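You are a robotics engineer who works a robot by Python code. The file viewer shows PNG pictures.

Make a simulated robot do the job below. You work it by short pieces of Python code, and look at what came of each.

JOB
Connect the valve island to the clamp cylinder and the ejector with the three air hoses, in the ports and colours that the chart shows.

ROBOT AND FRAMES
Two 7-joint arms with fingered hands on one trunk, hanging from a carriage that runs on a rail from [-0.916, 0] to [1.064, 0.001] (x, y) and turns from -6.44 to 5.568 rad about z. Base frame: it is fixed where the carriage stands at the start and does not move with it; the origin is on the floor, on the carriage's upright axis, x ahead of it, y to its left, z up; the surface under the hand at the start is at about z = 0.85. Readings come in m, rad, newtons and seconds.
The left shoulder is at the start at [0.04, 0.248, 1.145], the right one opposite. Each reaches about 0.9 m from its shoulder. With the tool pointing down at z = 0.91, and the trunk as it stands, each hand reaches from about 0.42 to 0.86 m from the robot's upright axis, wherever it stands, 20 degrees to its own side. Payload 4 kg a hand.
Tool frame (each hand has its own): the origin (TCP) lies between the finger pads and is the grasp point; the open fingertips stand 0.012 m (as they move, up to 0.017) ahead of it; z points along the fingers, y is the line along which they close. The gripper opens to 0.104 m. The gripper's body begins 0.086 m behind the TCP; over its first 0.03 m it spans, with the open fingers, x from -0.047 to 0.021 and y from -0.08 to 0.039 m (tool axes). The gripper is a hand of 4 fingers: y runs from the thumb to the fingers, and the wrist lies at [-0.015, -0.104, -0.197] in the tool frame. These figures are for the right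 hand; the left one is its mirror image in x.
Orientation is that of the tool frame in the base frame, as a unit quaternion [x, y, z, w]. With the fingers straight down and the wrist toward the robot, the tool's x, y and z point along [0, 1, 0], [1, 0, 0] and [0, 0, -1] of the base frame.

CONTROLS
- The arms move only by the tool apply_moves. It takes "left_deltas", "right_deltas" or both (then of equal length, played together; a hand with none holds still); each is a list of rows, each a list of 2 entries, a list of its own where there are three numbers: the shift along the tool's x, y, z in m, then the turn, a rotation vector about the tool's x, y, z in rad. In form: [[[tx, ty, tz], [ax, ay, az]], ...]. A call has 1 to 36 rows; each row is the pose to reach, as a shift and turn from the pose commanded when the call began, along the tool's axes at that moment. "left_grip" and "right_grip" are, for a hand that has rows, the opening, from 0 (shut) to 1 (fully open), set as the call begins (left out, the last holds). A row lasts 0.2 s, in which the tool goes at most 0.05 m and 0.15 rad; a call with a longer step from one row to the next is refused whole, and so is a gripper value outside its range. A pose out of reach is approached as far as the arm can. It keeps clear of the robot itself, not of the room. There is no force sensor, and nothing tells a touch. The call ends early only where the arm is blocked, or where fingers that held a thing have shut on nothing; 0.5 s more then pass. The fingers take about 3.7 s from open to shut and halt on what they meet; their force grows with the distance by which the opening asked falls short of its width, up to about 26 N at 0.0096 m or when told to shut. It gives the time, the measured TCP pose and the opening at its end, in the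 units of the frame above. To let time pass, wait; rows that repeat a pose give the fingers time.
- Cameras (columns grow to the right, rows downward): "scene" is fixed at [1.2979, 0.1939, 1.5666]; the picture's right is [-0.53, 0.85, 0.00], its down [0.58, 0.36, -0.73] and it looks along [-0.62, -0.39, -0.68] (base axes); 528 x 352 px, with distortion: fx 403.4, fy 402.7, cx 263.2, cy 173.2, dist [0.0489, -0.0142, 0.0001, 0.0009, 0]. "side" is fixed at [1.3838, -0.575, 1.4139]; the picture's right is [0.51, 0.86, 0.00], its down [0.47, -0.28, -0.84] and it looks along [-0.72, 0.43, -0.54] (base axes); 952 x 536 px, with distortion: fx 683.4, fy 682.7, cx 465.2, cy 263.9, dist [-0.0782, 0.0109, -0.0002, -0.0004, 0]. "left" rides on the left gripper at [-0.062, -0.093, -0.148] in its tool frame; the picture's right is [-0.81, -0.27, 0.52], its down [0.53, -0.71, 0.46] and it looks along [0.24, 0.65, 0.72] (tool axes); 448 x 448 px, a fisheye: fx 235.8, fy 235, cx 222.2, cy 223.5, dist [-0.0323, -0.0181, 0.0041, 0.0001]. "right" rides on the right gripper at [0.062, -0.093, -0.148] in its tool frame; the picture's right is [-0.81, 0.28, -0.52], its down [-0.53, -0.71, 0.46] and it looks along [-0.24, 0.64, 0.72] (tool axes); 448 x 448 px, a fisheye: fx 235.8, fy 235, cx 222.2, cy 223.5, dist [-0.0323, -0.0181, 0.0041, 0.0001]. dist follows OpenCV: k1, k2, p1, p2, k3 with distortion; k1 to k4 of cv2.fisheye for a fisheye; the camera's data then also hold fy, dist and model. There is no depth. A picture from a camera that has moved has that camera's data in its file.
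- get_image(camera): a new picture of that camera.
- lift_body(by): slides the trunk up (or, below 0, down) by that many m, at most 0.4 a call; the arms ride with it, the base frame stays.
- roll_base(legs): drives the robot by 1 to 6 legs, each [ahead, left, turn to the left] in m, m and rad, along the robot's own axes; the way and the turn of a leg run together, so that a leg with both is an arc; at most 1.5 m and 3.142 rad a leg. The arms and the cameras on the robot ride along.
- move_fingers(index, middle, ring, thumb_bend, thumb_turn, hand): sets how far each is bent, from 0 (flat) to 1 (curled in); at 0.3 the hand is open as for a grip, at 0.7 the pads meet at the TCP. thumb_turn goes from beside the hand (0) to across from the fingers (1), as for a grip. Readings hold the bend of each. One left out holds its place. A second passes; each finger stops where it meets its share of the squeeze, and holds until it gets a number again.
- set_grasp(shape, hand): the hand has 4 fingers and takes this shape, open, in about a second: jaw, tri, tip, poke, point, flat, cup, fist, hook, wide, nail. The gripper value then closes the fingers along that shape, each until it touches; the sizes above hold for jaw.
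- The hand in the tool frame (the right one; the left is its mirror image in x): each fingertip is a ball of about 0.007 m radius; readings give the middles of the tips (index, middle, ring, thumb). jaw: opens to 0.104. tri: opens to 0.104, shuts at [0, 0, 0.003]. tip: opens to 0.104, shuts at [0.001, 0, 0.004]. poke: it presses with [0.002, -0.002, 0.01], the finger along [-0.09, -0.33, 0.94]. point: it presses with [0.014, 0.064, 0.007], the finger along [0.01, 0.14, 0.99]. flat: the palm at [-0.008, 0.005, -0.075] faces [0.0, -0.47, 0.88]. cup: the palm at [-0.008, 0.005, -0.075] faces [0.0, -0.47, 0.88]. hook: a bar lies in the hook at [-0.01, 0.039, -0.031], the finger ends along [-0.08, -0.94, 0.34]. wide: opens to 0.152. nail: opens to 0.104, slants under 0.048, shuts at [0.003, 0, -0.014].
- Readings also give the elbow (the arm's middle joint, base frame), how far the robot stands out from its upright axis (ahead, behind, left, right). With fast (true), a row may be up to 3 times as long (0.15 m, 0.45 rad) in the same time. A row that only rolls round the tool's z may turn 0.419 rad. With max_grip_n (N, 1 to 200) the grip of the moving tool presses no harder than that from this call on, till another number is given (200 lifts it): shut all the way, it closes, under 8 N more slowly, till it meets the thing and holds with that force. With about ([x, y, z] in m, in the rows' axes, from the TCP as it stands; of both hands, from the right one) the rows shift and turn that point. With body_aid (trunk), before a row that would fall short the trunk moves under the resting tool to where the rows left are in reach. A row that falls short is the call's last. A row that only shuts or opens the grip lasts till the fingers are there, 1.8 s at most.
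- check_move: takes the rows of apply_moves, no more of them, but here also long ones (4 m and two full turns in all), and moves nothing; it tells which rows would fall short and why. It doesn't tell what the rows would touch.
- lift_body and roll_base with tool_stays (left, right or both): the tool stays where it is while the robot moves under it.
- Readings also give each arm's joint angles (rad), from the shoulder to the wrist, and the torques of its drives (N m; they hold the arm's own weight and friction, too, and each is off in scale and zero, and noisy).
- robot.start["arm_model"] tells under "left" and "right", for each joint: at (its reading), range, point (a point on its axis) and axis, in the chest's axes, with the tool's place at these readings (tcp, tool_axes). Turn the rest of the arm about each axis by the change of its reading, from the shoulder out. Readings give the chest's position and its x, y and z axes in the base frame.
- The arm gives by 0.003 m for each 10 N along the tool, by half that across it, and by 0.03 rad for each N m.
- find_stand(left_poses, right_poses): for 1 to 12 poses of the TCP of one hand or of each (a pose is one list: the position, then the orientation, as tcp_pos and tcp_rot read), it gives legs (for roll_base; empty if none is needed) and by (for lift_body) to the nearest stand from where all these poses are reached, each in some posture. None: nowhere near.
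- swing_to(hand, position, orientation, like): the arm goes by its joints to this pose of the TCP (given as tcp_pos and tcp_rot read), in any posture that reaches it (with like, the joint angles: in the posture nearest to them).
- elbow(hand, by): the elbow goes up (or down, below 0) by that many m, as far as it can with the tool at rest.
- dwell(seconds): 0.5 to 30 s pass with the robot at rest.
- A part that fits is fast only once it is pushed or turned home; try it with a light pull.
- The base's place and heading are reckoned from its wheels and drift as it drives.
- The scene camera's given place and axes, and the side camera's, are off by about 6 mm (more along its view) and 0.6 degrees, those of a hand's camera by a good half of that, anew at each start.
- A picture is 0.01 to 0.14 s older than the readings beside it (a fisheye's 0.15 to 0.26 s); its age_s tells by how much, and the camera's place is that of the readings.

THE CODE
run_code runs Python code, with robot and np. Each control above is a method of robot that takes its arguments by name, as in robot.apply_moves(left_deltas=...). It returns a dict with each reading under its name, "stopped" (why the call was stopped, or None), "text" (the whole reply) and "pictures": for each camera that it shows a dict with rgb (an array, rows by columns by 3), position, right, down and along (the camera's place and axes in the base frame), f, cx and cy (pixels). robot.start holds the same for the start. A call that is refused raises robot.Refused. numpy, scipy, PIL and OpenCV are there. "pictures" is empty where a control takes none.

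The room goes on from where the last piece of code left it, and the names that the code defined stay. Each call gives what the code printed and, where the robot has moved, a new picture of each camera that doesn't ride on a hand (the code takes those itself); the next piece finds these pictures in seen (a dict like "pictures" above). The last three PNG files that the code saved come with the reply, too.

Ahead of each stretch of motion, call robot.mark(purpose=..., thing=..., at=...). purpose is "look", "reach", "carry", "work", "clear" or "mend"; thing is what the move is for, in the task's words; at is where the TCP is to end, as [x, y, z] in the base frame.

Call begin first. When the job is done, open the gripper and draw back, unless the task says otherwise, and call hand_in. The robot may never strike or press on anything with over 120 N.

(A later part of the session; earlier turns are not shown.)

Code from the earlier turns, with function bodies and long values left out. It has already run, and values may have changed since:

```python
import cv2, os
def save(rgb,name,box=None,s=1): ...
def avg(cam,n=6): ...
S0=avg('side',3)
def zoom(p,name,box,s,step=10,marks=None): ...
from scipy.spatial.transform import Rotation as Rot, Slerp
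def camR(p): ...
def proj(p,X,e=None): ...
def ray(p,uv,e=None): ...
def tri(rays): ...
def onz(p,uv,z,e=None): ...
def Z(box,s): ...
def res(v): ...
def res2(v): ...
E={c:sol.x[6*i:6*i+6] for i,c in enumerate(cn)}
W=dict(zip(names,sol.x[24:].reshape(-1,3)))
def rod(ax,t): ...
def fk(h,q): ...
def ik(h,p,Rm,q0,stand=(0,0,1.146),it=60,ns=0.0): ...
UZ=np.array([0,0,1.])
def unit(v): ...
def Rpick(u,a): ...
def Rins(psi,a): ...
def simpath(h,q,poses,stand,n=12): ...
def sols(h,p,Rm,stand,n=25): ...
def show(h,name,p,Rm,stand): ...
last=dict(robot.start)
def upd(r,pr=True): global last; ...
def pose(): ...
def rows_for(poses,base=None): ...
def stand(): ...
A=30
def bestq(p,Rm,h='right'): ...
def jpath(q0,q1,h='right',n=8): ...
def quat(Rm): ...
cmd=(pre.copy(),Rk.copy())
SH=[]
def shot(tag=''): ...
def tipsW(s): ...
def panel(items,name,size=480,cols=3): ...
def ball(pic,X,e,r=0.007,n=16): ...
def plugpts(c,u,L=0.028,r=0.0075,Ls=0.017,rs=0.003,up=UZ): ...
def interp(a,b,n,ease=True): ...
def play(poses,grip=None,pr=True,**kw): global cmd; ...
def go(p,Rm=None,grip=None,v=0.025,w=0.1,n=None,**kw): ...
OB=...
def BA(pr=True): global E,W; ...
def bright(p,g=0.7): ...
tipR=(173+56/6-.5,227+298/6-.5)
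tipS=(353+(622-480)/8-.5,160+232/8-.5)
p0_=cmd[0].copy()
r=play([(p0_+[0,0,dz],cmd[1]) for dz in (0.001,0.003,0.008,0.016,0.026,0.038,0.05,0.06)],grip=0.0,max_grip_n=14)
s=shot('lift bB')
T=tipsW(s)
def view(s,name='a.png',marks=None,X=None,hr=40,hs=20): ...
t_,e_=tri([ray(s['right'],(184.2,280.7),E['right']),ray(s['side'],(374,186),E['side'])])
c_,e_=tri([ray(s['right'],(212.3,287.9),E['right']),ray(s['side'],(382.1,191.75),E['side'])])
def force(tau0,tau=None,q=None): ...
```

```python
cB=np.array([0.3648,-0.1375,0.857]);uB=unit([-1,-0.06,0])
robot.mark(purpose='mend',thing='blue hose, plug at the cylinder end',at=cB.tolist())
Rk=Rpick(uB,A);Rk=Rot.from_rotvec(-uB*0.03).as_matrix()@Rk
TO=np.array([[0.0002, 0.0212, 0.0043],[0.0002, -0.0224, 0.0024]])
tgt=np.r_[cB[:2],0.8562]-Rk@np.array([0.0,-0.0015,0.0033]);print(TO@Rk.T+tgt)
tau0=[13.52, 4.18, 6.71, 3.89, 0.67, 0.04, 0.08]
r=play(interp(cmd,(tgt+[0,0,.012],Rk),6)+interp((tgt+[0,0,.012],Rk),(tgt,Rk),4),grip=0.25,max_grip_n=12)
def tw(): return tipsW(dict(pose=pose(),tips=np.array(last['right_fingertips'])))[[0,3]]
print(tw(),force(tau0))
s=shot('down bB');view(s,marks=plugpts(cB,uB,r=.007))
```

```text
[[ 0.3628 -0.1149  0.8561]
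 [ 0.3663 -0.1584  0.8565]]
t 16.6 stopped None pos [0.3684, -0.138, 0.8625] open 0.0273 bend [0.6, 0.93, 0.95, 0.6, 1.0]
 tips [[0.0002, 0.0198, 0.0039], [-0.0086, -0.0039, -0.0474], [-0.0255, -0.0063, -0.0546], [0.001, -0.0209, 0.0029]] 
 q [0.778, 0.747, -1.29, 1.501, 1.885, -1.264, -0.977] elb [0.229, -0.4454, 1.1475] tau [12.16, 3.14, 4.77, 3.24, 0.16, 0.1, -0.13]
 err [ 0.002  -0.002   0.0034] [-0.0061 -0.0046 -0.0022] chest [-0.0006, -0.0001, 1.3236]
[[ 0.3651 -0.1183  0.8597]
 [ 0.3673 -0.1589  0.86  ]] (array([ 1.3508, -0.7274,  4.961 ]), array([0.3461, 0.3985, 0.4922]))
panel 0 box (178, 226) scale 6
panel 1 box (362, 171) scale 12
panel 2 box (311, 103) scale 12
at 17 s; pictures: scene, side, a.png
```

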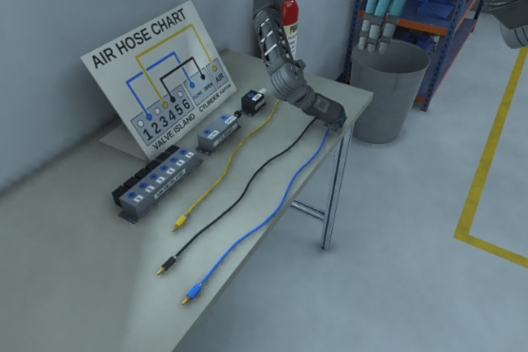

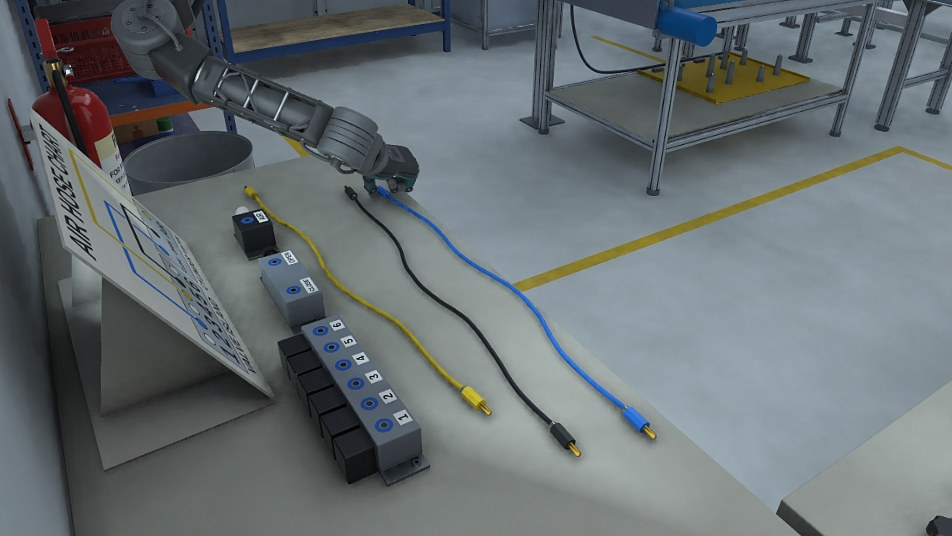

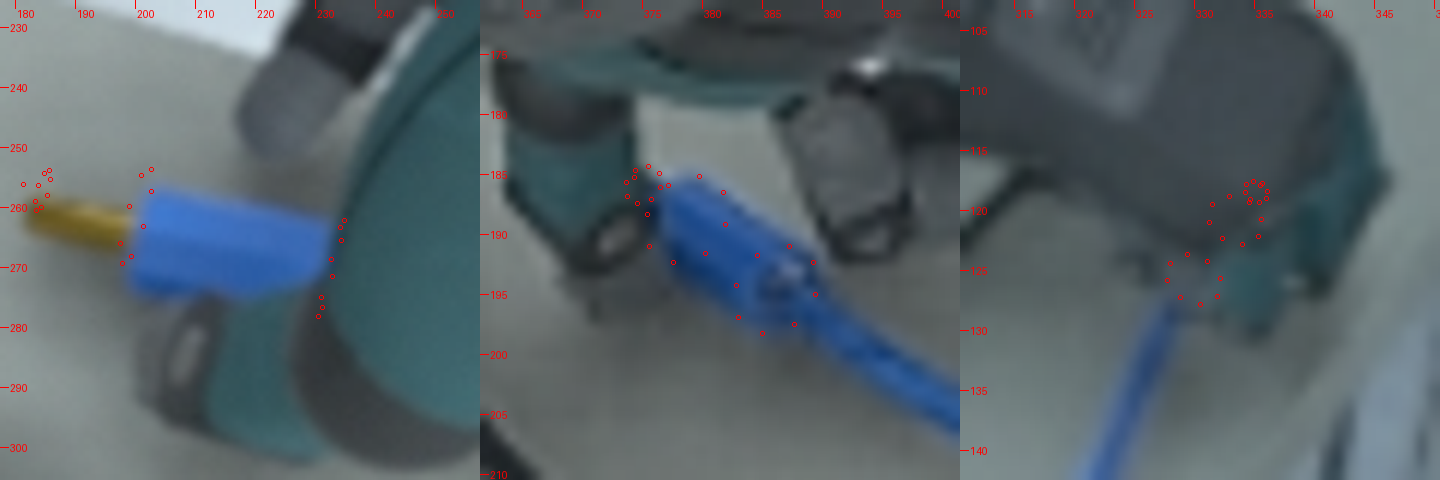

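```python
p,Rm=s['pose']
def onplane(pic,uv,e,p0,n):
    c,d=ray(pic,uv,e);return c+d*((p0-c)@n)/(d@n)
for uv,xt in [((393.6,190.3),-0.037),((407,191),-0.04),((372.8,190),-0.004),((371,197),0.0)]:
    X=onplane(s['side'],uv,E['side'],p+Rm[:,0]*xt,Rm[:,0]);print(X,Rm.T@(X-p))
q=s['q'];x,R_,pts,axs=fk('right',q);dt=np.array(last['right_joint torques'])-np.mean([tau0,[14.17, 3.33, 6.88, 3.59, 0.72, 0.01, -0.02]],0);w_=1/np.array([.7,.7,.25,.3,.06,.06,.06])
for nm_,o in [('tips',[0,0,.009]),('index',[0,.02,.009]),('thumb',[0,-.02,.009]),('ring',[-.037,0.003,-.02]),('ringPIP',[-.04,0.025,-.02])]:
    J=np.cross(axs,x+R_@o-pts)*w_[:,None];F=np.linalg.lstsq(J,-dt*w_,rcond=None);print(nm_,F[0],F[1])
panel([(bright(SH[-2]['side']),(392,198),30),(bright(s['side']),(392,198),30)],'a.png',size=720)
panel([(bright(s['right']),(215,265),45),(bright(s['scene']),(330,125),18)],'b.png',size=720)
```

```text
[ 0.426  -0.1428  0.8878] [-0.037  -0.0076 -0.0505]
[ 0.4216 -0.1158  0.8775] [-0.04    0.0195 -0.0397]
[ 0.3814 -0.1624  0.8741] [-0.004  -0.0249 -0.0163]
[ 0.3638 -0.1598  0.8518] [-0.     -0.0217  0.0117]
tips [ 1.5027 -0.8033  5.2003] [2.8433]
index [ 1.4909 -1.1382  5.0422] [3.7518]
thumb [ 1.5096 -0.4342  5.3321] [2.6936]
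ring [ 0.6278 -1.1825  5.7411] [9.7418]
ringPIP [ 0.6246 -1.6002  5.5283] [12.5371]
panel 0 box (362, 168) scale 12
panel 1 box (362, 168) scale 12
panel 0 box (170, 220) scale 8
panel 1 box (312, 107) scale 20
at 17 s; pictures: a.png, b.png
```

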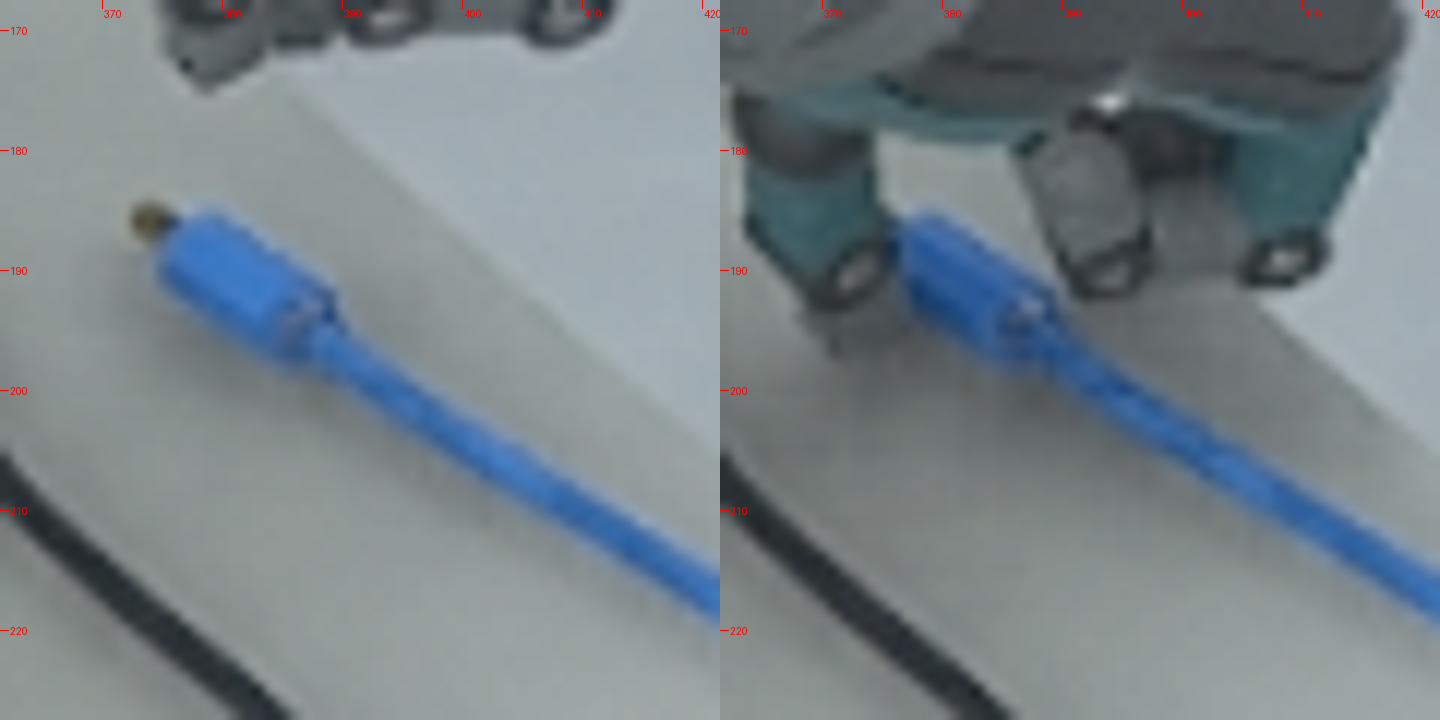

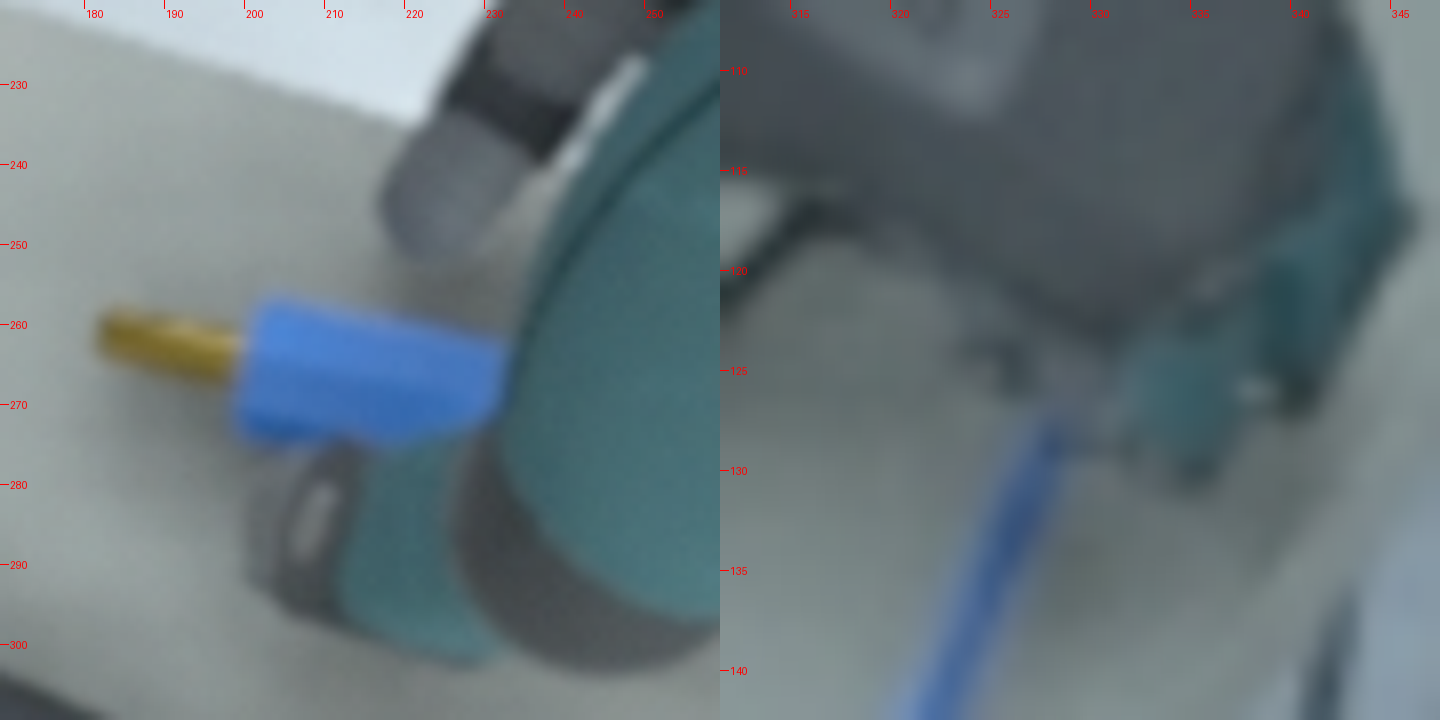

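```python
r=play([cmd],grip=0.0,max_grip_n=9)
print(tw(),force(tau0))
s=shot('grip bB2');view(s,marks=None)
```

```text
t 18.4 stopped None pos [0.3675, -0.1373, 0.863] open 0.0116 bend [0.67, 0.97, 0.99, 0.66, 1.0]
 tips [[0.0012, 0.0111, 0.0022], [-0.0091, -0.0027, -0.0528], [-0.0254, -0.0071, -0.0612], [0.0016, -0.0116, 0.0029]] 
 q [0.777, 0.747, -1.292, 1.499, 1.887, -1.264, -0.979] elb [0.229, -0.4454, 1.1475] tau [12.27, 3.18, 5.48, 3.27, 0.45, 0.23, -0.1]
 err [ 0.0011 -0.0013  0.0039] [-0.0041 -0.0045 -0.0027] chest [-0.0007, -0.0001, 1.3235]
[[ 0.3647 -0.1263  0.862 ]
 [ 0.3653 -0.149   0.861 ]] (array([ 0.7387, -1.3451,  3.4884]), array([0.347 , 0.3986, 0.4916]))
panel 0 box (177, 222) scale 6
panel 1 box (362, 170) scale 12
panel 2 box (312, 102) scale 12
at 18 s; pictures: scene, side, a.png
```

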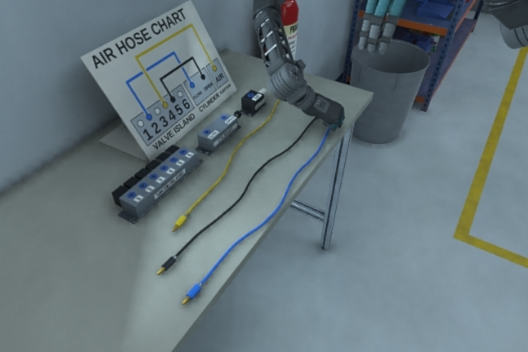

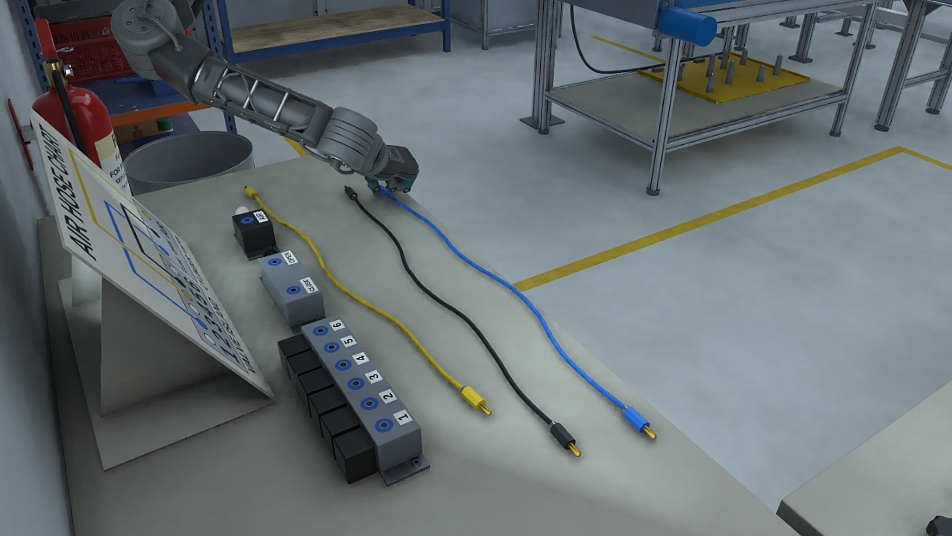

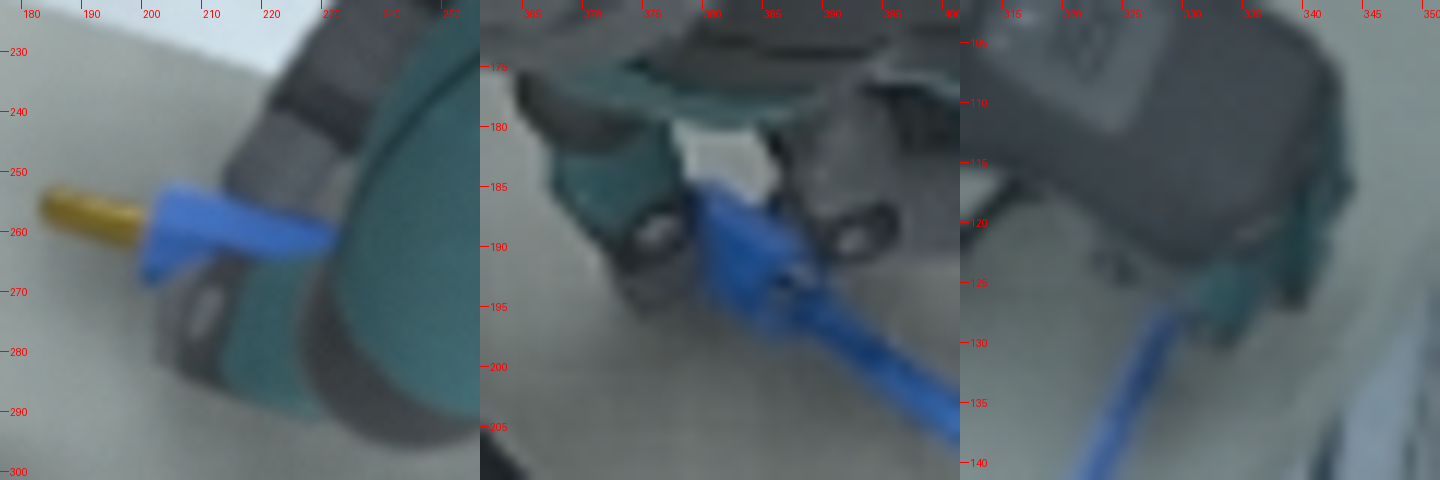

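```python
robot.mark(purpose='carry',thing='blue hose plug to the cylinder port CLOSE',at=(W['close']+[0,0,0.016]).round(3).tolist())
p0_=cmd[0].copy()
r=play([(p0_+[0,0,dz],cmd[1]) for dz in (0.004,0.011,0.019,0.028,0.038,0.05,0.062,0.07)])
print(tw(),force(tau0))
s=shot('lift bB2');view(s,hs=30)
```

```text
t 20.4 stopped None pos [0.3679, -0.137, 0.9308] open 0.0088 bend [0.65, 0.99, 1.0, 0.67, 1.0]
 tips [[0.0009, 0.0119, 0.0039], [-0.0083, -0.0033, -0.0561], [-0.0253, -0.0048, -0.0629], [0.0012, -0.0133, 0.0028]] 
 q [0.852, 0.826, -1.262, 1.658, 1.927, -1.307, -0.855] elb [0.2271, -0.4643, 1.1749] tau [13.93, 3.83, 7.6, 3.18, 0.9, -0.03, -0.06]
 err [ 0.0015 -0.001   0.0017] [-0.0022 -0.0045 -0.0032] chest [-0.0006, 0.0, 1.3259]
[[ 0.3645 -0.1252  0.9282]
 [ 0.3662 -0.1504  0.9286]] (array([-0.7653,  0.8024, -2.2299]), array([0.3515, 0.3992, 0.487 ]))
panel 0 box (176, 224) scale 6
panel 1 box (350, 125) scale 8
panel 2 box (305, 73) scale 8
at 21 s; pictures: scene, side, a.png
```

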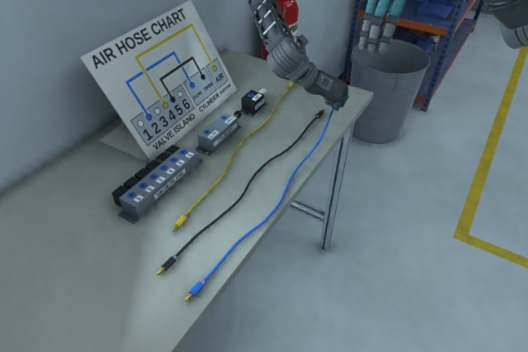

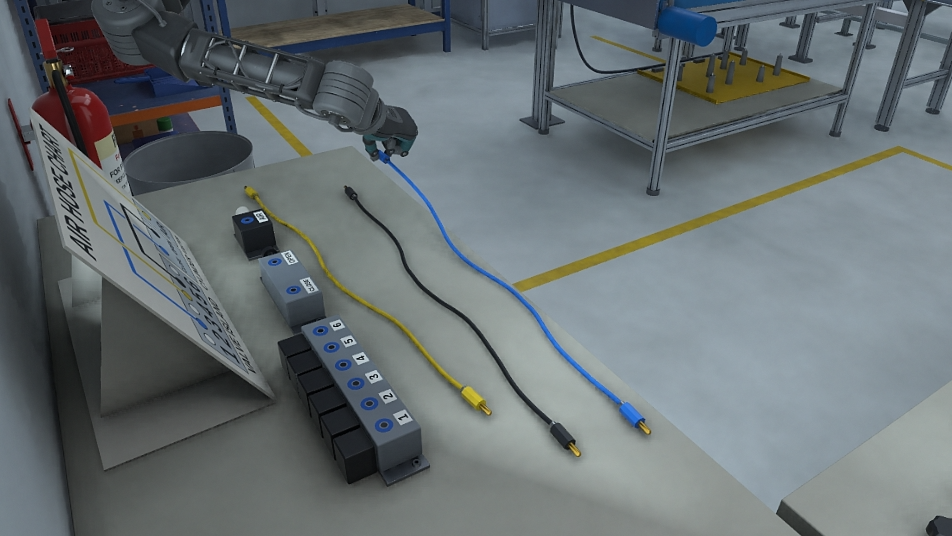

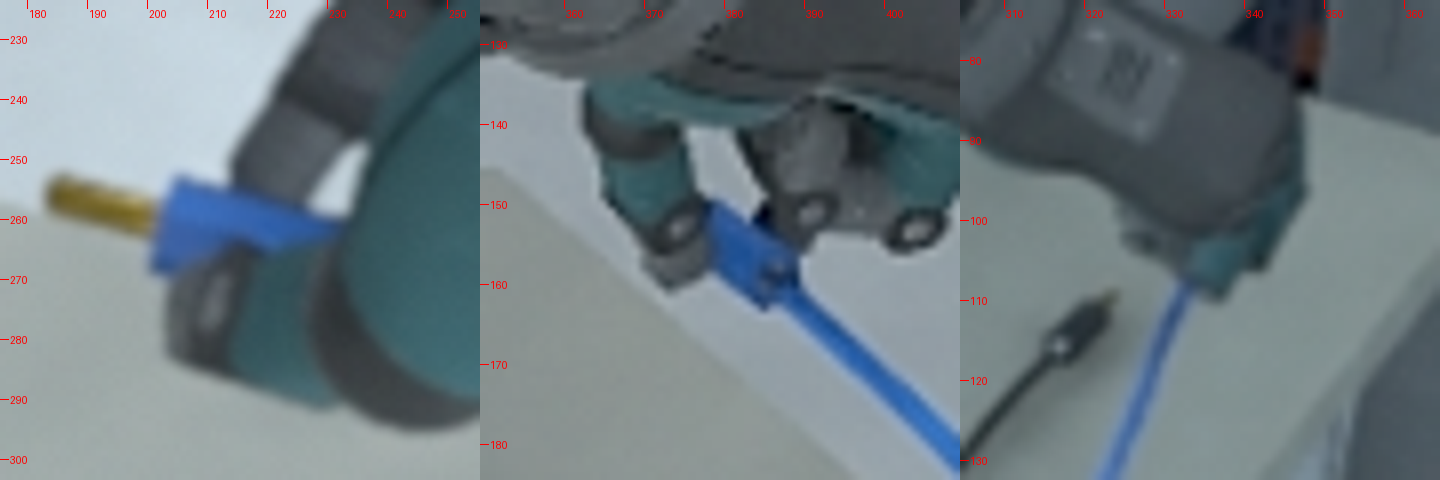

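```python
from math import comb
def bez(P,Ra,Rb,n,r0=0.0,r1=1.0,ez=0.5):
    P=np.array(P,float);k=len(P)-1;sl=Slerp([0,1],Rot.from_matrix([Ra,Rb]));out=[]
    for i in range(1,n+1):
        t=i/n;t=(1-ez)*t+ez*(0.5-0.5*np.cos(np.pi*t))
        out.append((sum(comb(k,j)*t**j*(1-t)**(k-j)*P[j] for j in range(k+1)),sl(float(np.clip((t-r0)/(r1-r0),0,1))).as_matrix()))
    return out
def chk(path,every=3):
    pr=[cmd]+path
    print('max step',max(np.linalg.norm(a[0]-b[0]) for a,b in zip(pr[:-1],pr[1:])),max(Rot.from_matrix(a[1].T@b[1]).magnitude() for a,b in zip(pr[:-1],pr[1:])))
    if every:
        for p,Rm in path[every-1::every]: print(p.round(3),'cam',(p+Rm@[.062,-.093,-.148]).round(3),'wr',(p+Rm@[-.015,-.104,-.197]).round(3))
    t=robot.check_move(right_deltas=rows_for(path,cmd))['text'].split('\n')[0];print(t);return 'every row is in reach' in t
path=bez([cmd[0],[0.42,-0.32,1.02],W['close']+[-0.02,0.01,0.11],W['close']+[0,0,0.05]],cmd[1],Rins(65,A),24,0,0.92)
if chk(path):
    r=play(path[:14],grip=0.0,max_grip_n=12)
    s=shot('carry bB');view(s,hs=30)
```

```text
max step 0.02436118318885505 0.11084405117848087
[ 0.382 -0.179  0.949] cam [ 0.381 -0.264  1.114] wr [ 0.47  -0.276  1.13 ]
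[ 0.413 -0.231  0.971] cam [ 0.372 -0.295  1.141] wr [ 0.455 -0.316  1.174]
[ 0.459 -0.284  0.988] cam [ 0.374 -0.316  1.15 ] wr [ 0.444 -0.342  1.203]
[ 0.514 -0.328  0.995] cam [ 0.391 -0.321  1.133] wr [ 0.441 -0.347  1.205]
[ 0.566 -0.359  0.99 ] cam [ 0.419 -0.311  1.091] wr [ 0.446 -0.332  1.176]
[ 0.606 -0.378  0.977] cam [ 0.45  -0.296  1.036] wr [ 0.456 -0.308  1.127]
[ 0.628 -0.387  0.961] cam [ 0.476 -0.282  0.982] wr [ 0.465 -0.283  1.073]
[ 0.636 -0.39   0.947] cam [ 0.484 -0.285  0.968] wr [ 0.473 -0.286  1.059]
every row is in reach
t 24.9 stopped None pos [0.5506, -0.3513, 0.9928] open 0.0061 bend [0.71, 1.0, 1.0, 0.68, 1.0]
 tips [[0.0026, 0.0057, 0.0027], [-0.0081, -0.0026, -0.057], [-0.0245, -0.0053, -0.065], [0.0018, -0.0062, 0.0026]] 
 q [0.941, 1.208, -1.211, 1.93, 0.846, -0.93, -0.18] elb [0.1619, -0.5406, 1.25] tau [12.89, 5.91, 8.1, 2.33, -0.32, 0.42, -0.01]
 err [ 0.0006 -0.0008 -0.    ] [-0.0003 -0.0005  0.0016] chest [-0.0003, -0.001, 1.324]
panel 0 box (172, 223) scale 6
panel 1 box (260, 164) scale 8
panel 2 box (205, 62) scale 8
at 25 s; pictures: scene, side, a.png
```

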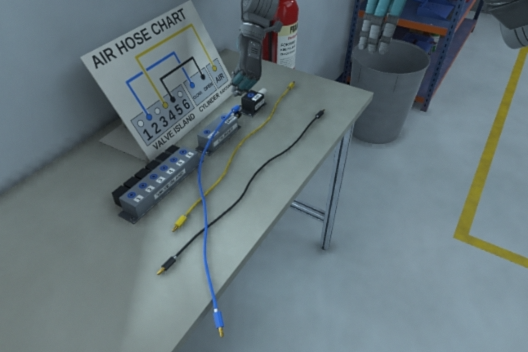

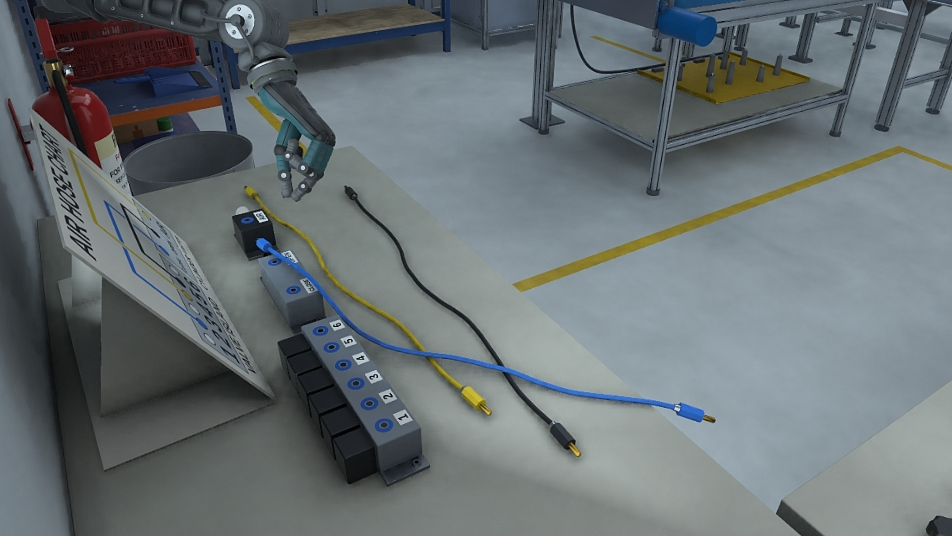

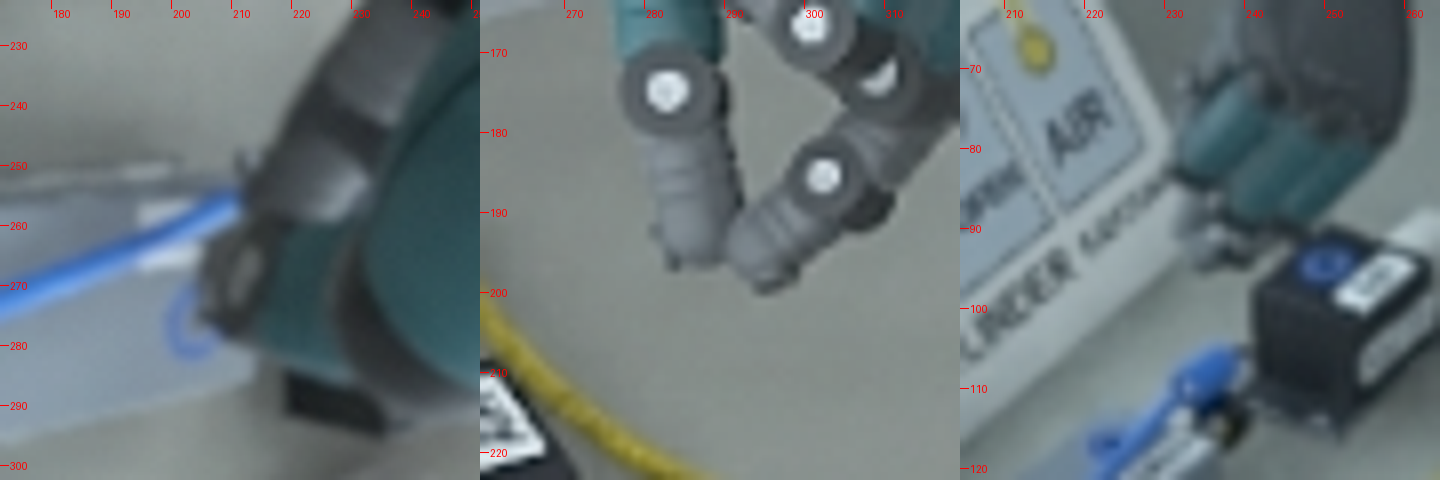

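```python
sA=SH[-1];sB=shot('after drop')
print(np.abs(cv2.GaussianBlur(sB['side']['rgb'].astype(np.float32)-seen['side']['rgb'],(0,0),1)).max(),np.abs(cv2.GaussianBlur(sB['side']['rgb'].astype(np.float32)-sA['side']['rgb'],(0,0),1)).max())
sl=[x for x in SH if x['tag']=='lift bB2'][0];sg=[x for x in SH if x['tag']=='grip bB2'][0]
T=tipsW(sA);Tl=tipsW(sl)
panel([(bright(sB['side']),(292,190),15,np.r_[ball(sB['side'],T[0],E['side']),ball(sB['side'],T[3],E['side'])]),(bright(sl['side']),(381,155),15,np.r_[ball(sl['side'],Tl[0],E['side']),ball(sl['side'],Tl[3],E['side'])])],'a.png',size=720)
save(sB['right']['rgb'],'b.png',s=2)
panel([(bright(sB['side']),(270,250),24),(bright(sB['scene']),(232,112),20),(bright(sB['side']),(690,412),30),(bright(sB['scene']),(218,320),24)],'c.png',cols=2)
for s_,uv in ((sg,(201,260.5)),(sl,(202,261)),(sl,(186,255.7))):
    p,Rm=s_['pose'];X=onplane(s_['right'],uv,E['right'],p-0.0004*Rm[:,1],Rm[:,1]);print(Rm.T@(X-p))
```

```text
156.62436 156.84813
panel 0 box (277, 175) scale 24
panel 1 box (366, 140) scale 24
panel 0 box (246, 226) scale 10
panel 1 box (212, 92) scale 12
panel 2 box (660, 382) scale 8
panel 3 box (194, 296) scale 10
[ 0.0116 -0.0004  0.0126]
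[ 0.0111 -0.0004  0.0104]
[ 0.024  -0.0004  0.0163]
at 27 s; pictures: a.png, b.png, c.png
```

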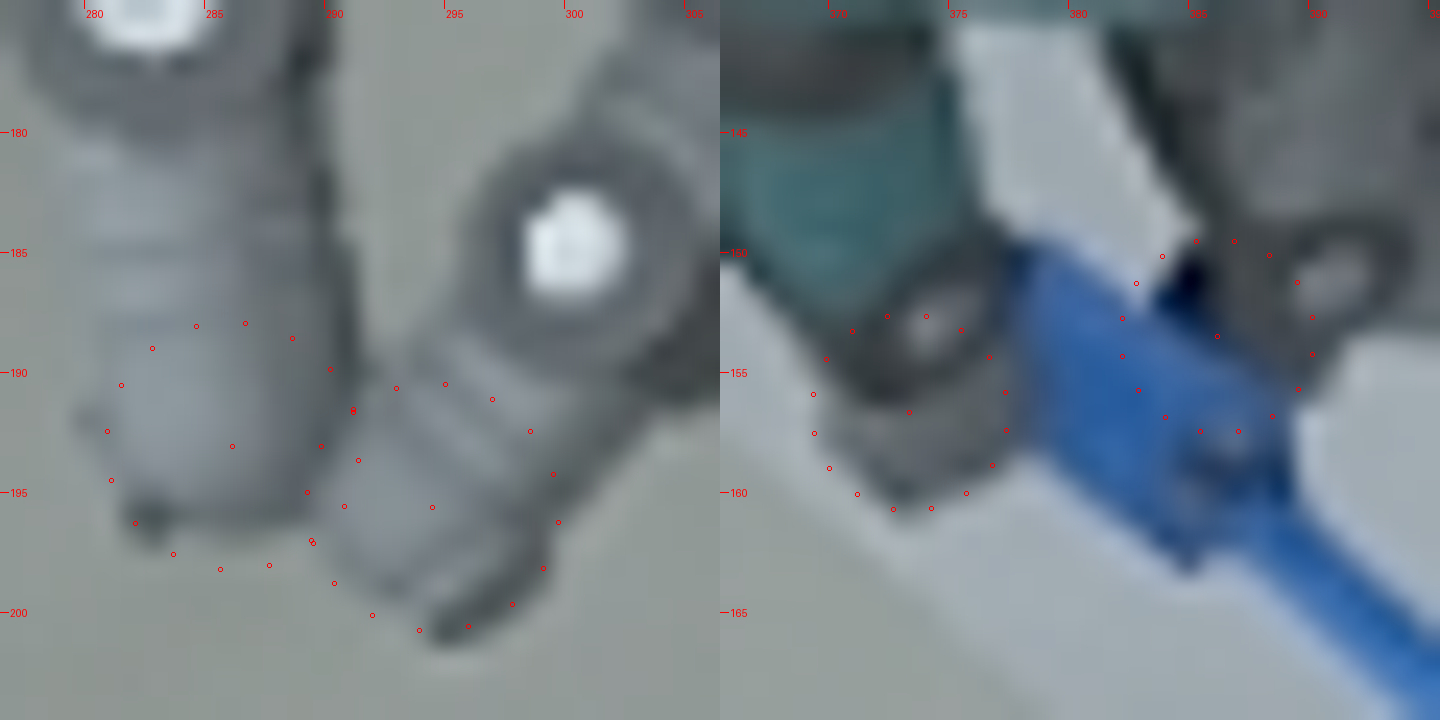

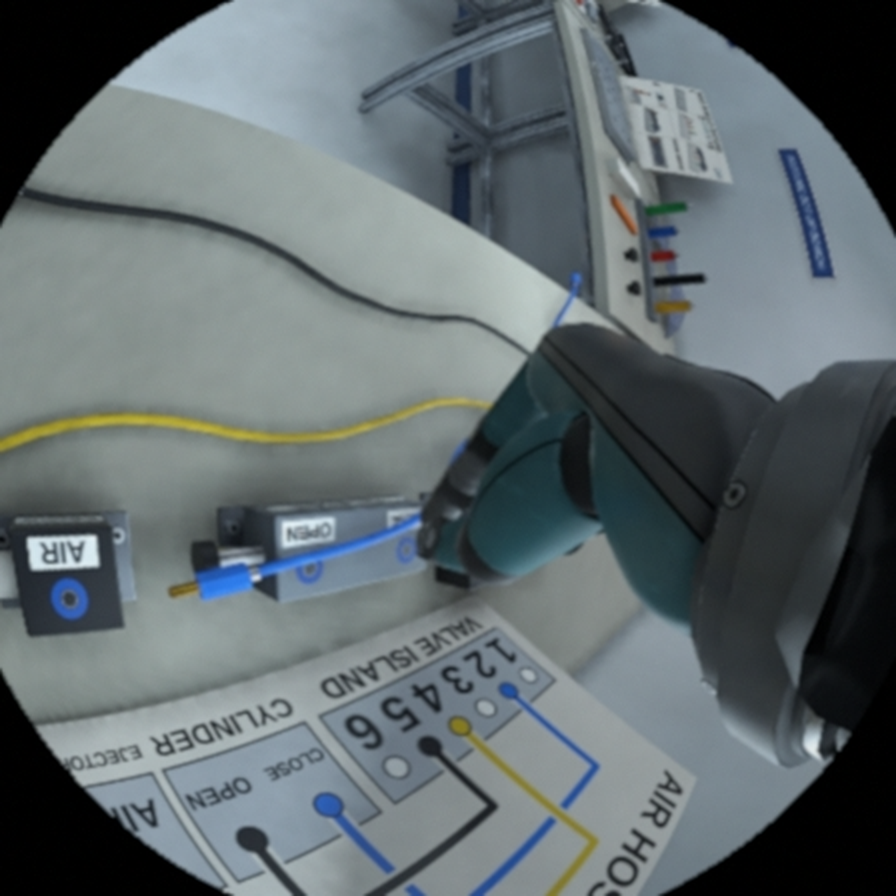

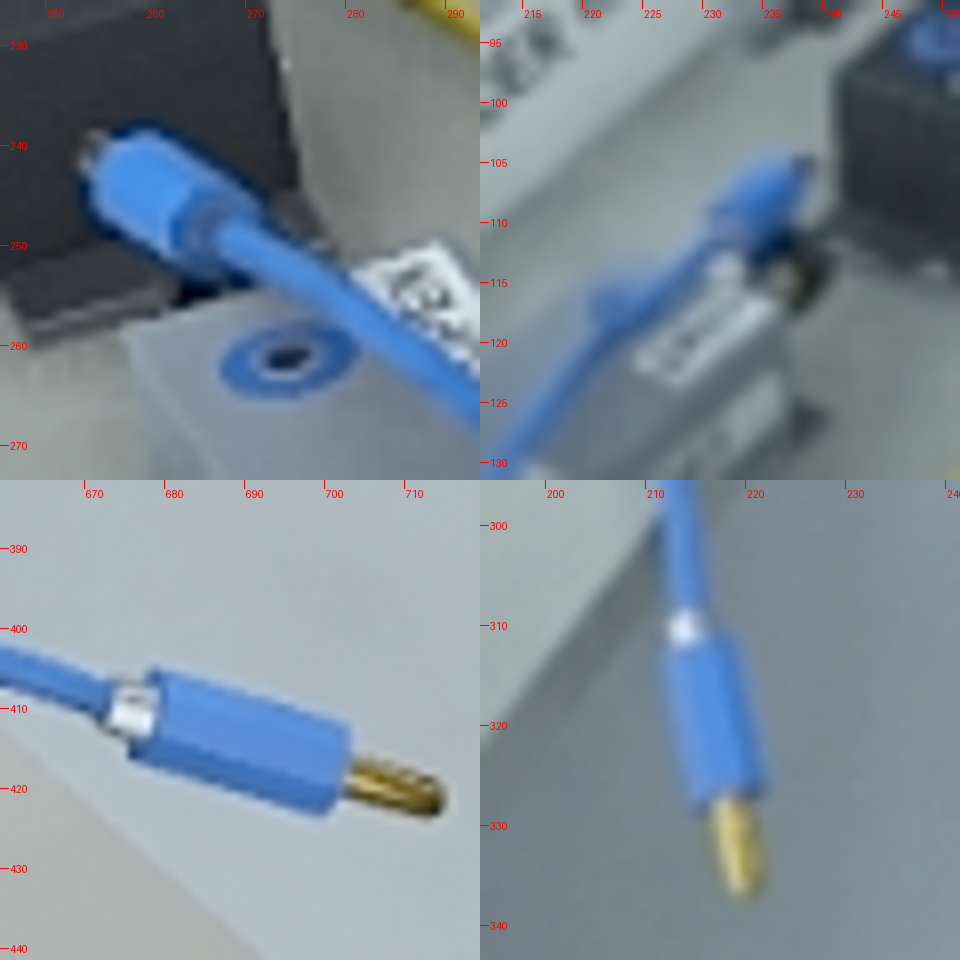

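```python
from scipy import ndimage as ndi
def score(rgb,col):
    f=rgb.astype(np.float32);R_,G,B=f[...,0],f[...,1],f[...,2]
    if col=='b': return np.clip((B-R_-35)/50,0,1)
    if col=='y': return np.clip(((R_+G)/2-B-8)/45,0,1)
    g=f.mean(2);bg=cv2.morphologyEx(g,cv2.MORPH_CLOSE,np.ones((11,11)));return np.clip((bg-g)/(bg+1)/0.55,0,1)
def trace(pic,col,pts,n=80,half=5):
    sc_=cv2.GaussianBlur(score(pic['rgb'],col),(0,0),0.7);P=np.array(pts,float)
    for k in range(4):
        d=np.r_[0,np.cumsum(np.linalg.norm(np.diff(P,axis=0),axis=1))];t=np.linspace(0,d[-1],n);P=np.c_[np.interp(t,d,P[:,0]),np.interp(t,d,P[:,1])]
        T=np.gradient(ndi.gaussian_filter1d(P,2,axis=0,mode='nearest'),axis=0);N=np.c_[-T[:,1],T[:,0]];N/=np.linalg.norm(N,axis=1)[:,None]
        h=half*(2 if k==0 else 1);o=np.arange(-h,h+.1,.5);Q=P[:,None]+N[:,None]*o[None,:,None];v=ndi.map_coordinates(sc_,[Q[...,1],Q[...,0]],order=1)**2
        P=P+N*ndi.gaussian_filter1d((v*o).sum(1)/(v.sum(1)+0.05),0.8)[:,None]
    return P
def curve3(s,col,ps,pc):
    a=trace(s['side'],col,ps,40);b=trace(s['scene'],col,pc,300,3);rb_=[ray(s['scene'],u,E['scene']) for u in b];out=[]
    for i,u in enumerate(a):
        ra_=ray(s['side'],u,E['side']);c=[tri([ra_,x]) for x in rb_];k=np.argmin([e[0]+0.003*abs(j/300-i/40) for j,(x,e) in enumerate(c)]);out.append(np.r_[c[k][0],c[k][1][0]])
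    return np.array(out)
sC=shot('rest?');print(np.abs(cv2.GaussianBlur(sB['side']['rgb'].astype(np.float32)-sC['side']['rgb'],(0,0),1)).max())
c1=curve3(sl,'b',[(388,160),(420,192),(452,250),(500,282),(530,312),(557,350),(622,402)],[(332,110),(322,140),(290,174),(272,206),(235,243),(205,282)]);print(c1[::2])
c2=curve3(sC,'b',[(267,250),(295,268),(325,295),(360,332),(400,350),(450,357),(510,372),(570,395),(673,408)],[(230,112),(210,135),(200,175),(205,215),(206,255),(214,308)]);print(c2[::2])
print(tri([ray(sC['side'],(660+432/8-.5,382+(793-480)/8-.5),E['side']),ray(sC['scene'],(194+(743-480)/10-.5,296+(878-480)/10-.5),E['scene'])]))
print(tri([ray(sC['side'],(660+240/8-.5,382+(742-480)/8-.5),E['side']),ray(sC['scene'],(194+(714-480)/10-.5,296+(722-480)/10-.5),E['scene'])]))
panel([(bright(sC['right']),(108,290),30),(bright(sC['right']),(35,299),20,proj(sC['right'],W['air'],E['right'])),(bright(sC['right']),(180,280),40,proj(sC['right'],np.array([W['open'],W['close']]),E['right']))],'a.png')
```

```text
7.073159
[[ 0.389  -0.1341  0.9227  0.0029]
 [ 0.4228 -0.1276  0.9163  0.0004]
 [ 0.4564 -0.1218  0.9054  0.    ]
 [ 0.4892 -0.1179  0.8944  0.    ]
 [ 0.523  -0.1187  0.8835  0.0002]
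 [ 0.5578 -0.1233  0.8734  0.0003]
 [ 0.5946 -0.1286  0.8653  0.0004]
 [ 0.6281 -0.1271  0.8599  0.0002]
 [ 0.6602 -0.1222  0.8568  0.0003]
 [ 0.6904 -0.1153  0.8557  0.0001]
 [ 0.7206 -0.1094  0.8556  0.0001]
 [ 0.7529 -0.1084  0.8557  0.0003]
 [ 0.7863 -0.1105  0.8557  0.0004]
 [ 0.8189 -0.1175  0.8558  0.0002]
 [ 0.85   -0.1248  0.8558  0.0001]
 [ 0.8788 -0.1292  0.8556  0.0003]
 [ 0.9048 -0.13    0.8556  0.    ]
 [ 0.9299 -0.13    0.8559  0.0001]
 [ 0.9541 -0.1295  0.8567  0.    ]
 [ 0.9778 -0.1294  0.8582  0.    ]]
[[ 0.5255 -0.3885  0.8996  0.0021]
 [ 0.5819 -0.3787  0.9086  0.0004]
 [ 0.628  -0.3697  0.9076  0.0001]
 [ 0.6606 -0.3587  0.8998  0.0004]
 [ 0.6876 -0.3458  0.8881  0.0001]
 [ 0.7116 -0.3318  0.8765  0.0002]
 [ 0.7379 -0.3179  0.8666  0.0004]
 [ 0.7658 -0.3044  0.8609  0.0003]
 [ 0.7951 -0.2911  0.8603  0.0003]
 [ 0.8244 -0.2771  0.8626  0.0003]
 [ 0.842  -0.2565  0.8556  0.0001]
 [ 0.858  -0.2345  0.8492  0.0001]
 [ 0.8897 -0.2232  0.8622  0.0001]
 [ 0.9063 -0.2022  0.8595  0.0001]
 [ 0.9222 -0.1809  0.8574  0.0002]
 [ 0.9387 -0.1596  0.8557  0.0001]
 [ 0.9568 -0.1403  0.857   0.0001]
 [ 0.9751 -0.1214  0.8576  0.0002]
 [ 0.9937 -0.1033  0.8568  0.0003]
 [ 1.0123 -0.0862  0.8536  0.0001]]
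(array([ 1.054 , -0.0421,  0.8414]), array([0.0001, 0.0001]))
(array([ 1.0348, -0.0627,  0.8461]), array([0.0002, 0.0002]))
panel 0 box (78, 260) scale 8
panel 1 box (15, 279) scale 12
panel 2 box (140, 240) scale 6
at 28 s; pictures: a.png
```

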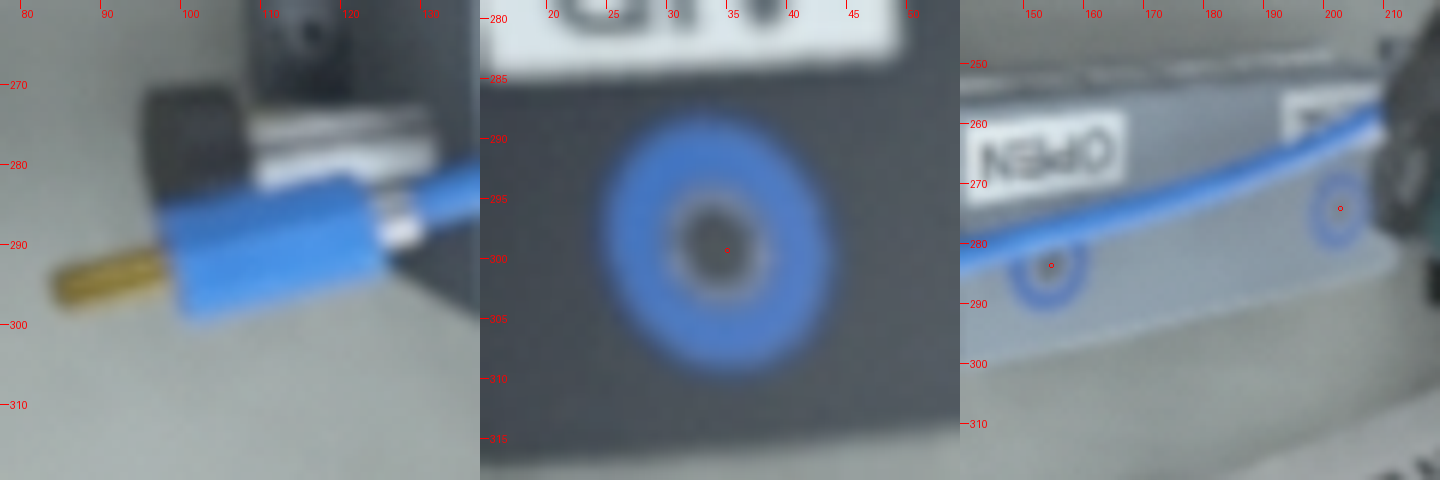

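```python
OB+=[(sC,'right','air',np.array([34.3,299.1]),.25),(sC,'right','open',np.array([154.3,284.0]),.3),(sC,'right','close',np.array([202.5,274.3]),.4)]
BA()
def rayS(s,c,uv):
    o,d=ray(s[c],uv,E[c])
    if c=='right' and 'd' in s:
        D=s['d'];o=o+D[:3]+np.cross(D[3:],o-s['pose'][0]);d=unit(d+np.cross(D[3:],d))
    return o,d
def triS(s,**kw): return tri([rayS(s,c,uv) for c,uv in kw.items()])
print(triS(sC,right=(86.5,295.5),side=(255.2,241)))
print(triS(sC,right=(111.6,290),side=(261.5,245.5),scene=(234.6,108.2)))
print(triS(sC,right=(124.5,287.25),side=(265.3,248.7)))
for uv in [(95.5,277),(107,277),(101,270),(120,273),(120,282)]: print(onz(sC['right'],uv,0.876,E['right']))
# width profile of the free blue plug
g=sC['side']['rgb'].astype(float);c0=np.array([689.5,414.25]);t=unit([24,6.9]);n_=np.array([-t[1],t[0]])
o=np.arange(-9,9.1,.5);Q=c0+t*np.arange(-8,8.1,.5)[:,None,None]+n_*o[None,:,None]
pr=ndi.map_coordinates(g@[.3,.59,.11],[Q[...,1],Q[...,0]],order=3).mean(0);print(np.c_[o,pr.round()].T)
X=np.array([1.0348,-0.0627,0.8461]);u=unit([0.0192,0.0206,-0.0047]);v=unit(np.cross(u,X-S0['position']));print('px/mm',abs((proj(S0,X+v*.001)-proj(S0,X))[0]@n_))
```

```text
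cost 26.368678640900413 {'side': array([ 0.0027, -0.0025,  0.0038, -0.0038, -0.0003, -0.0022]), 'scene': array([ 0.0006,  0.0057, -0.0042, -0.0058,  0.005 , -0.0076]), 'right': array([ 0.0009,  0.0018, -0.0052, -0.0036, -0.001 ,  0.0042]), 'left': array([ 0.0026, -0.0022,  0.0035, -0.0013,  0.0039, -0.0001])} [array([-0.0006, -0.0006, -0.0003, -0.0006,  0.0006, -0.0009]), array([ 0.0006,  0.0007,  0.0003,  0.0006, -0.0001, -0.0002]), array([ 0.0003,  0.    ,  0.    ,  0.    , -0.0002,  0.0007])]
p1 [ 0.9151 -0.3894  0.8973] [0.0011 0.0011 0.0009]
p2 [ 0.879  -0.3895  0.8973] [0.0011 0.001  0.0009]
p3 [ 0.8431 -0.3895  0.8973] [0.0011 0.001  0.0009]
p4 [ 0.8072 -0.3896  0.8973] [0.001  0.0009 0.0009]
p5 [ 0.7713 -0.3897  0.8973] [0.001  0.0009 0.0009]
p6 [ 0.7351 -0.3899  0.8972] [0.001  0.0008 0.0009]
close [ 0.6357 -0.3901  0.8973] [0.0008 0.0007 0.0009]
open [ 0.556  -0.3905  0.8973] [0.0007 0.0006 0.0009]
air [ 0.4162 -0.3907  0.8972] [0.0007 0.0006 0.0009]
yA [ 0.8949 -0.2695  0.8594] [0.0013 0.0012 0.0009]
kA [ 0.9939 -0.2167  0.8592] [0.0014 0.0013 0.0009]
bA [ 1.0186 -0.1267  0.8592] [0.0014 0.0015 0.0009]
yAt [ 0.923  -0.2663  0.859 ] [0.0013 0.0012 0.0009]
kAt [ 1.0221 -0.2182  0.8591] [0.0014 0.0014 0.0009]
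bAt [ 1.0473 -0.1262  0.8591] [0.0014 0.0015 0.0009]
yB [ 0.2476 -0.343   0.8592] [0.0011 0.0009 0.0009]
kB [ 0.3433 -0.1903  0.8592] [0.0007 0.0007 0.0009]
bB [ 0.3671 -0.1353  0.8592] [0.0012 0.001  0.0009]
yBt [ 0.2219 -0.3461  0.8592] [0.0012 0.0009 0.0009]
kBt [ 0.315  -0.189   0.8592] [0.0007 0.0007 0.0009]
bBt [ 0.3389 -0.1369  0.8591] [0.0007 0.0008 0.0009]
vc [ 0.9521 -0.3578  0.854 ] [0.0014 0.0013 0.0013]
(array([ 0.4747, -0.395 ,  0.8899]), array([0.0004, 0.0004]))
(array([ 0.5014, -0.3913,  0.8956]), array([0.0012, 0.0015, 0.0009]))
(array([ 0.5168, -0.3902,  0.8972]), array([0.0012, 0.0012]))
[ 0.4914 -0.38    0.876 ]
[ 0.5055 -0.3813  0.876 ]
[ 0.4986 -0.3729  0.876 ]
[ 0.5224 -0.3784  0.876 ]
[ 0.5218 -0.3889  0.876 ]
[[ -9.   -8.5  -8.   -7.5  -7.   -6.5  -6.   -5.5  -5.   -4.5  -4.   -3.5  -3.   -2.5  -2.   -1.5  -1.   -0.5   0.    0.5   1.    1.5   2.    2.5   3.    3.5
    4.    4.5   5.    5.5   6.    6.5   7.    7.5   8.    8.5   9. ]
 [159.  159.  160.  163.  164.  155.  133.  113.  106.  109.  112.  111.  109.  106.  105.  105.  106.  106.  105.  106.  107.  106.   98.   85.   76.   75.
   77.   75.   70.   75.  103.  144.  169.  171.  166.  163.  164. ]]
px/mm 0.8678851468802398
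at 28 s; pictures: none, as the robot has not moved
```

```python
def Rgrip(u,a,roll=0):
    n=unit(UZ-(UZ@u)*u);a=np.radians(a);z=np.sin(a)*u-np.cos(a)*n;x=np.cos(a)*u+np.sin(a)*n
    return Rot.from_rotvec(u*np.radians(roll)).as_matrix()@np.c_[x,np.cross(z,x),z]   # roll>0: index side down
cB=np.array([0.502,-0.3915,0.895]);uB=unit([-0.028,-0.0033,-0.005])
Rk=Rgrip(uB,35,8);PIN=np.array([0.001,-0.0005,0.003])
tgt=cB-uB*0.004-Rk@PIN;print(TO@Rk.T+tgt)
def chartdist(X):
    n=unit([0,0.26,0.145]);return (X-np.array([0.57,-0.478,0.852]))@n
robot.mark(purpose='mend',thing='blue hose, plug at the cylinder end',at=tgt.round(3).tolist())
path=bez([cmd[0],tgt+[0.005,0.005,0.07],tgt+[0,0,0.04],tgt+[0,0,0.001]],cmd[1],Rk,16,0,0.8)
print([round(chartdist(p+Rm@[-.015,-.104,-.197]),3) for p,Rm in path])
if chk(path,0):
    r=play(path,grip=0.23)
    s=shot('down bB3');T=tipsW(s);print(T[[0,3]])
    view(s,marks=np.r_[plugpts(cB,uB,r=.0072),T[[0,3]]])
```

```text
[[ 0.5041 -0.3698  0.8912]
 [ 0.5089 -0.4125  0.8989]]
[np.float64(0.278), np.float64(0.268), np.float64(0.257), np.float64(0.244), np.float64(0.23), np.float64(0.216), np.float64(0.201), np.float64(0.187), np.float64(0.174), np.float64(0.161), np.float64(0.15), np.float64(0.14), np.float64(0.136), np.float64(0.133), np.float64(0.131), np.float64(0.129)]
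max step 0.008825615544236765 0.11357175101850941
every row is in reach
t 31.8 stopped None pos [0.5082, -0.3897, 0.902] open 0.0253 bend [0.59, 0.93, 0.95, 0.59, 1.0]
 tips [[0.0003, 0.0195, 0.0041], [-0.0074, -0.0039, -0.0473], [-0.0253, -0.0068, -0.0542], [0.0001, -0.0191, 0.0026]] 
 q [1.045, 0.684, -1.225, 0.712, 1.791, -1.7, -1.534] elb [0.2804, -0.4316, 1.1964] tau [18.63, 4.62, 5.21, 1.98, 0.47, -0.31, 0.03]
 err [0.0002 0.0003 0.0031] [-0.0004  0.0032 -0.0011] chest [-0.0002, -0.0009, 1.324]
[[ 0.5045 -0.3711  0.8958]
 [ 0.5088 -0.409   0.9023]]
panel 0 box (179, 223) scale 6
panel 1 box (244, 224) scale 12
panel 2 box (214, 88) scale 12
at 32 s; pictures: scene, side, a.png
```

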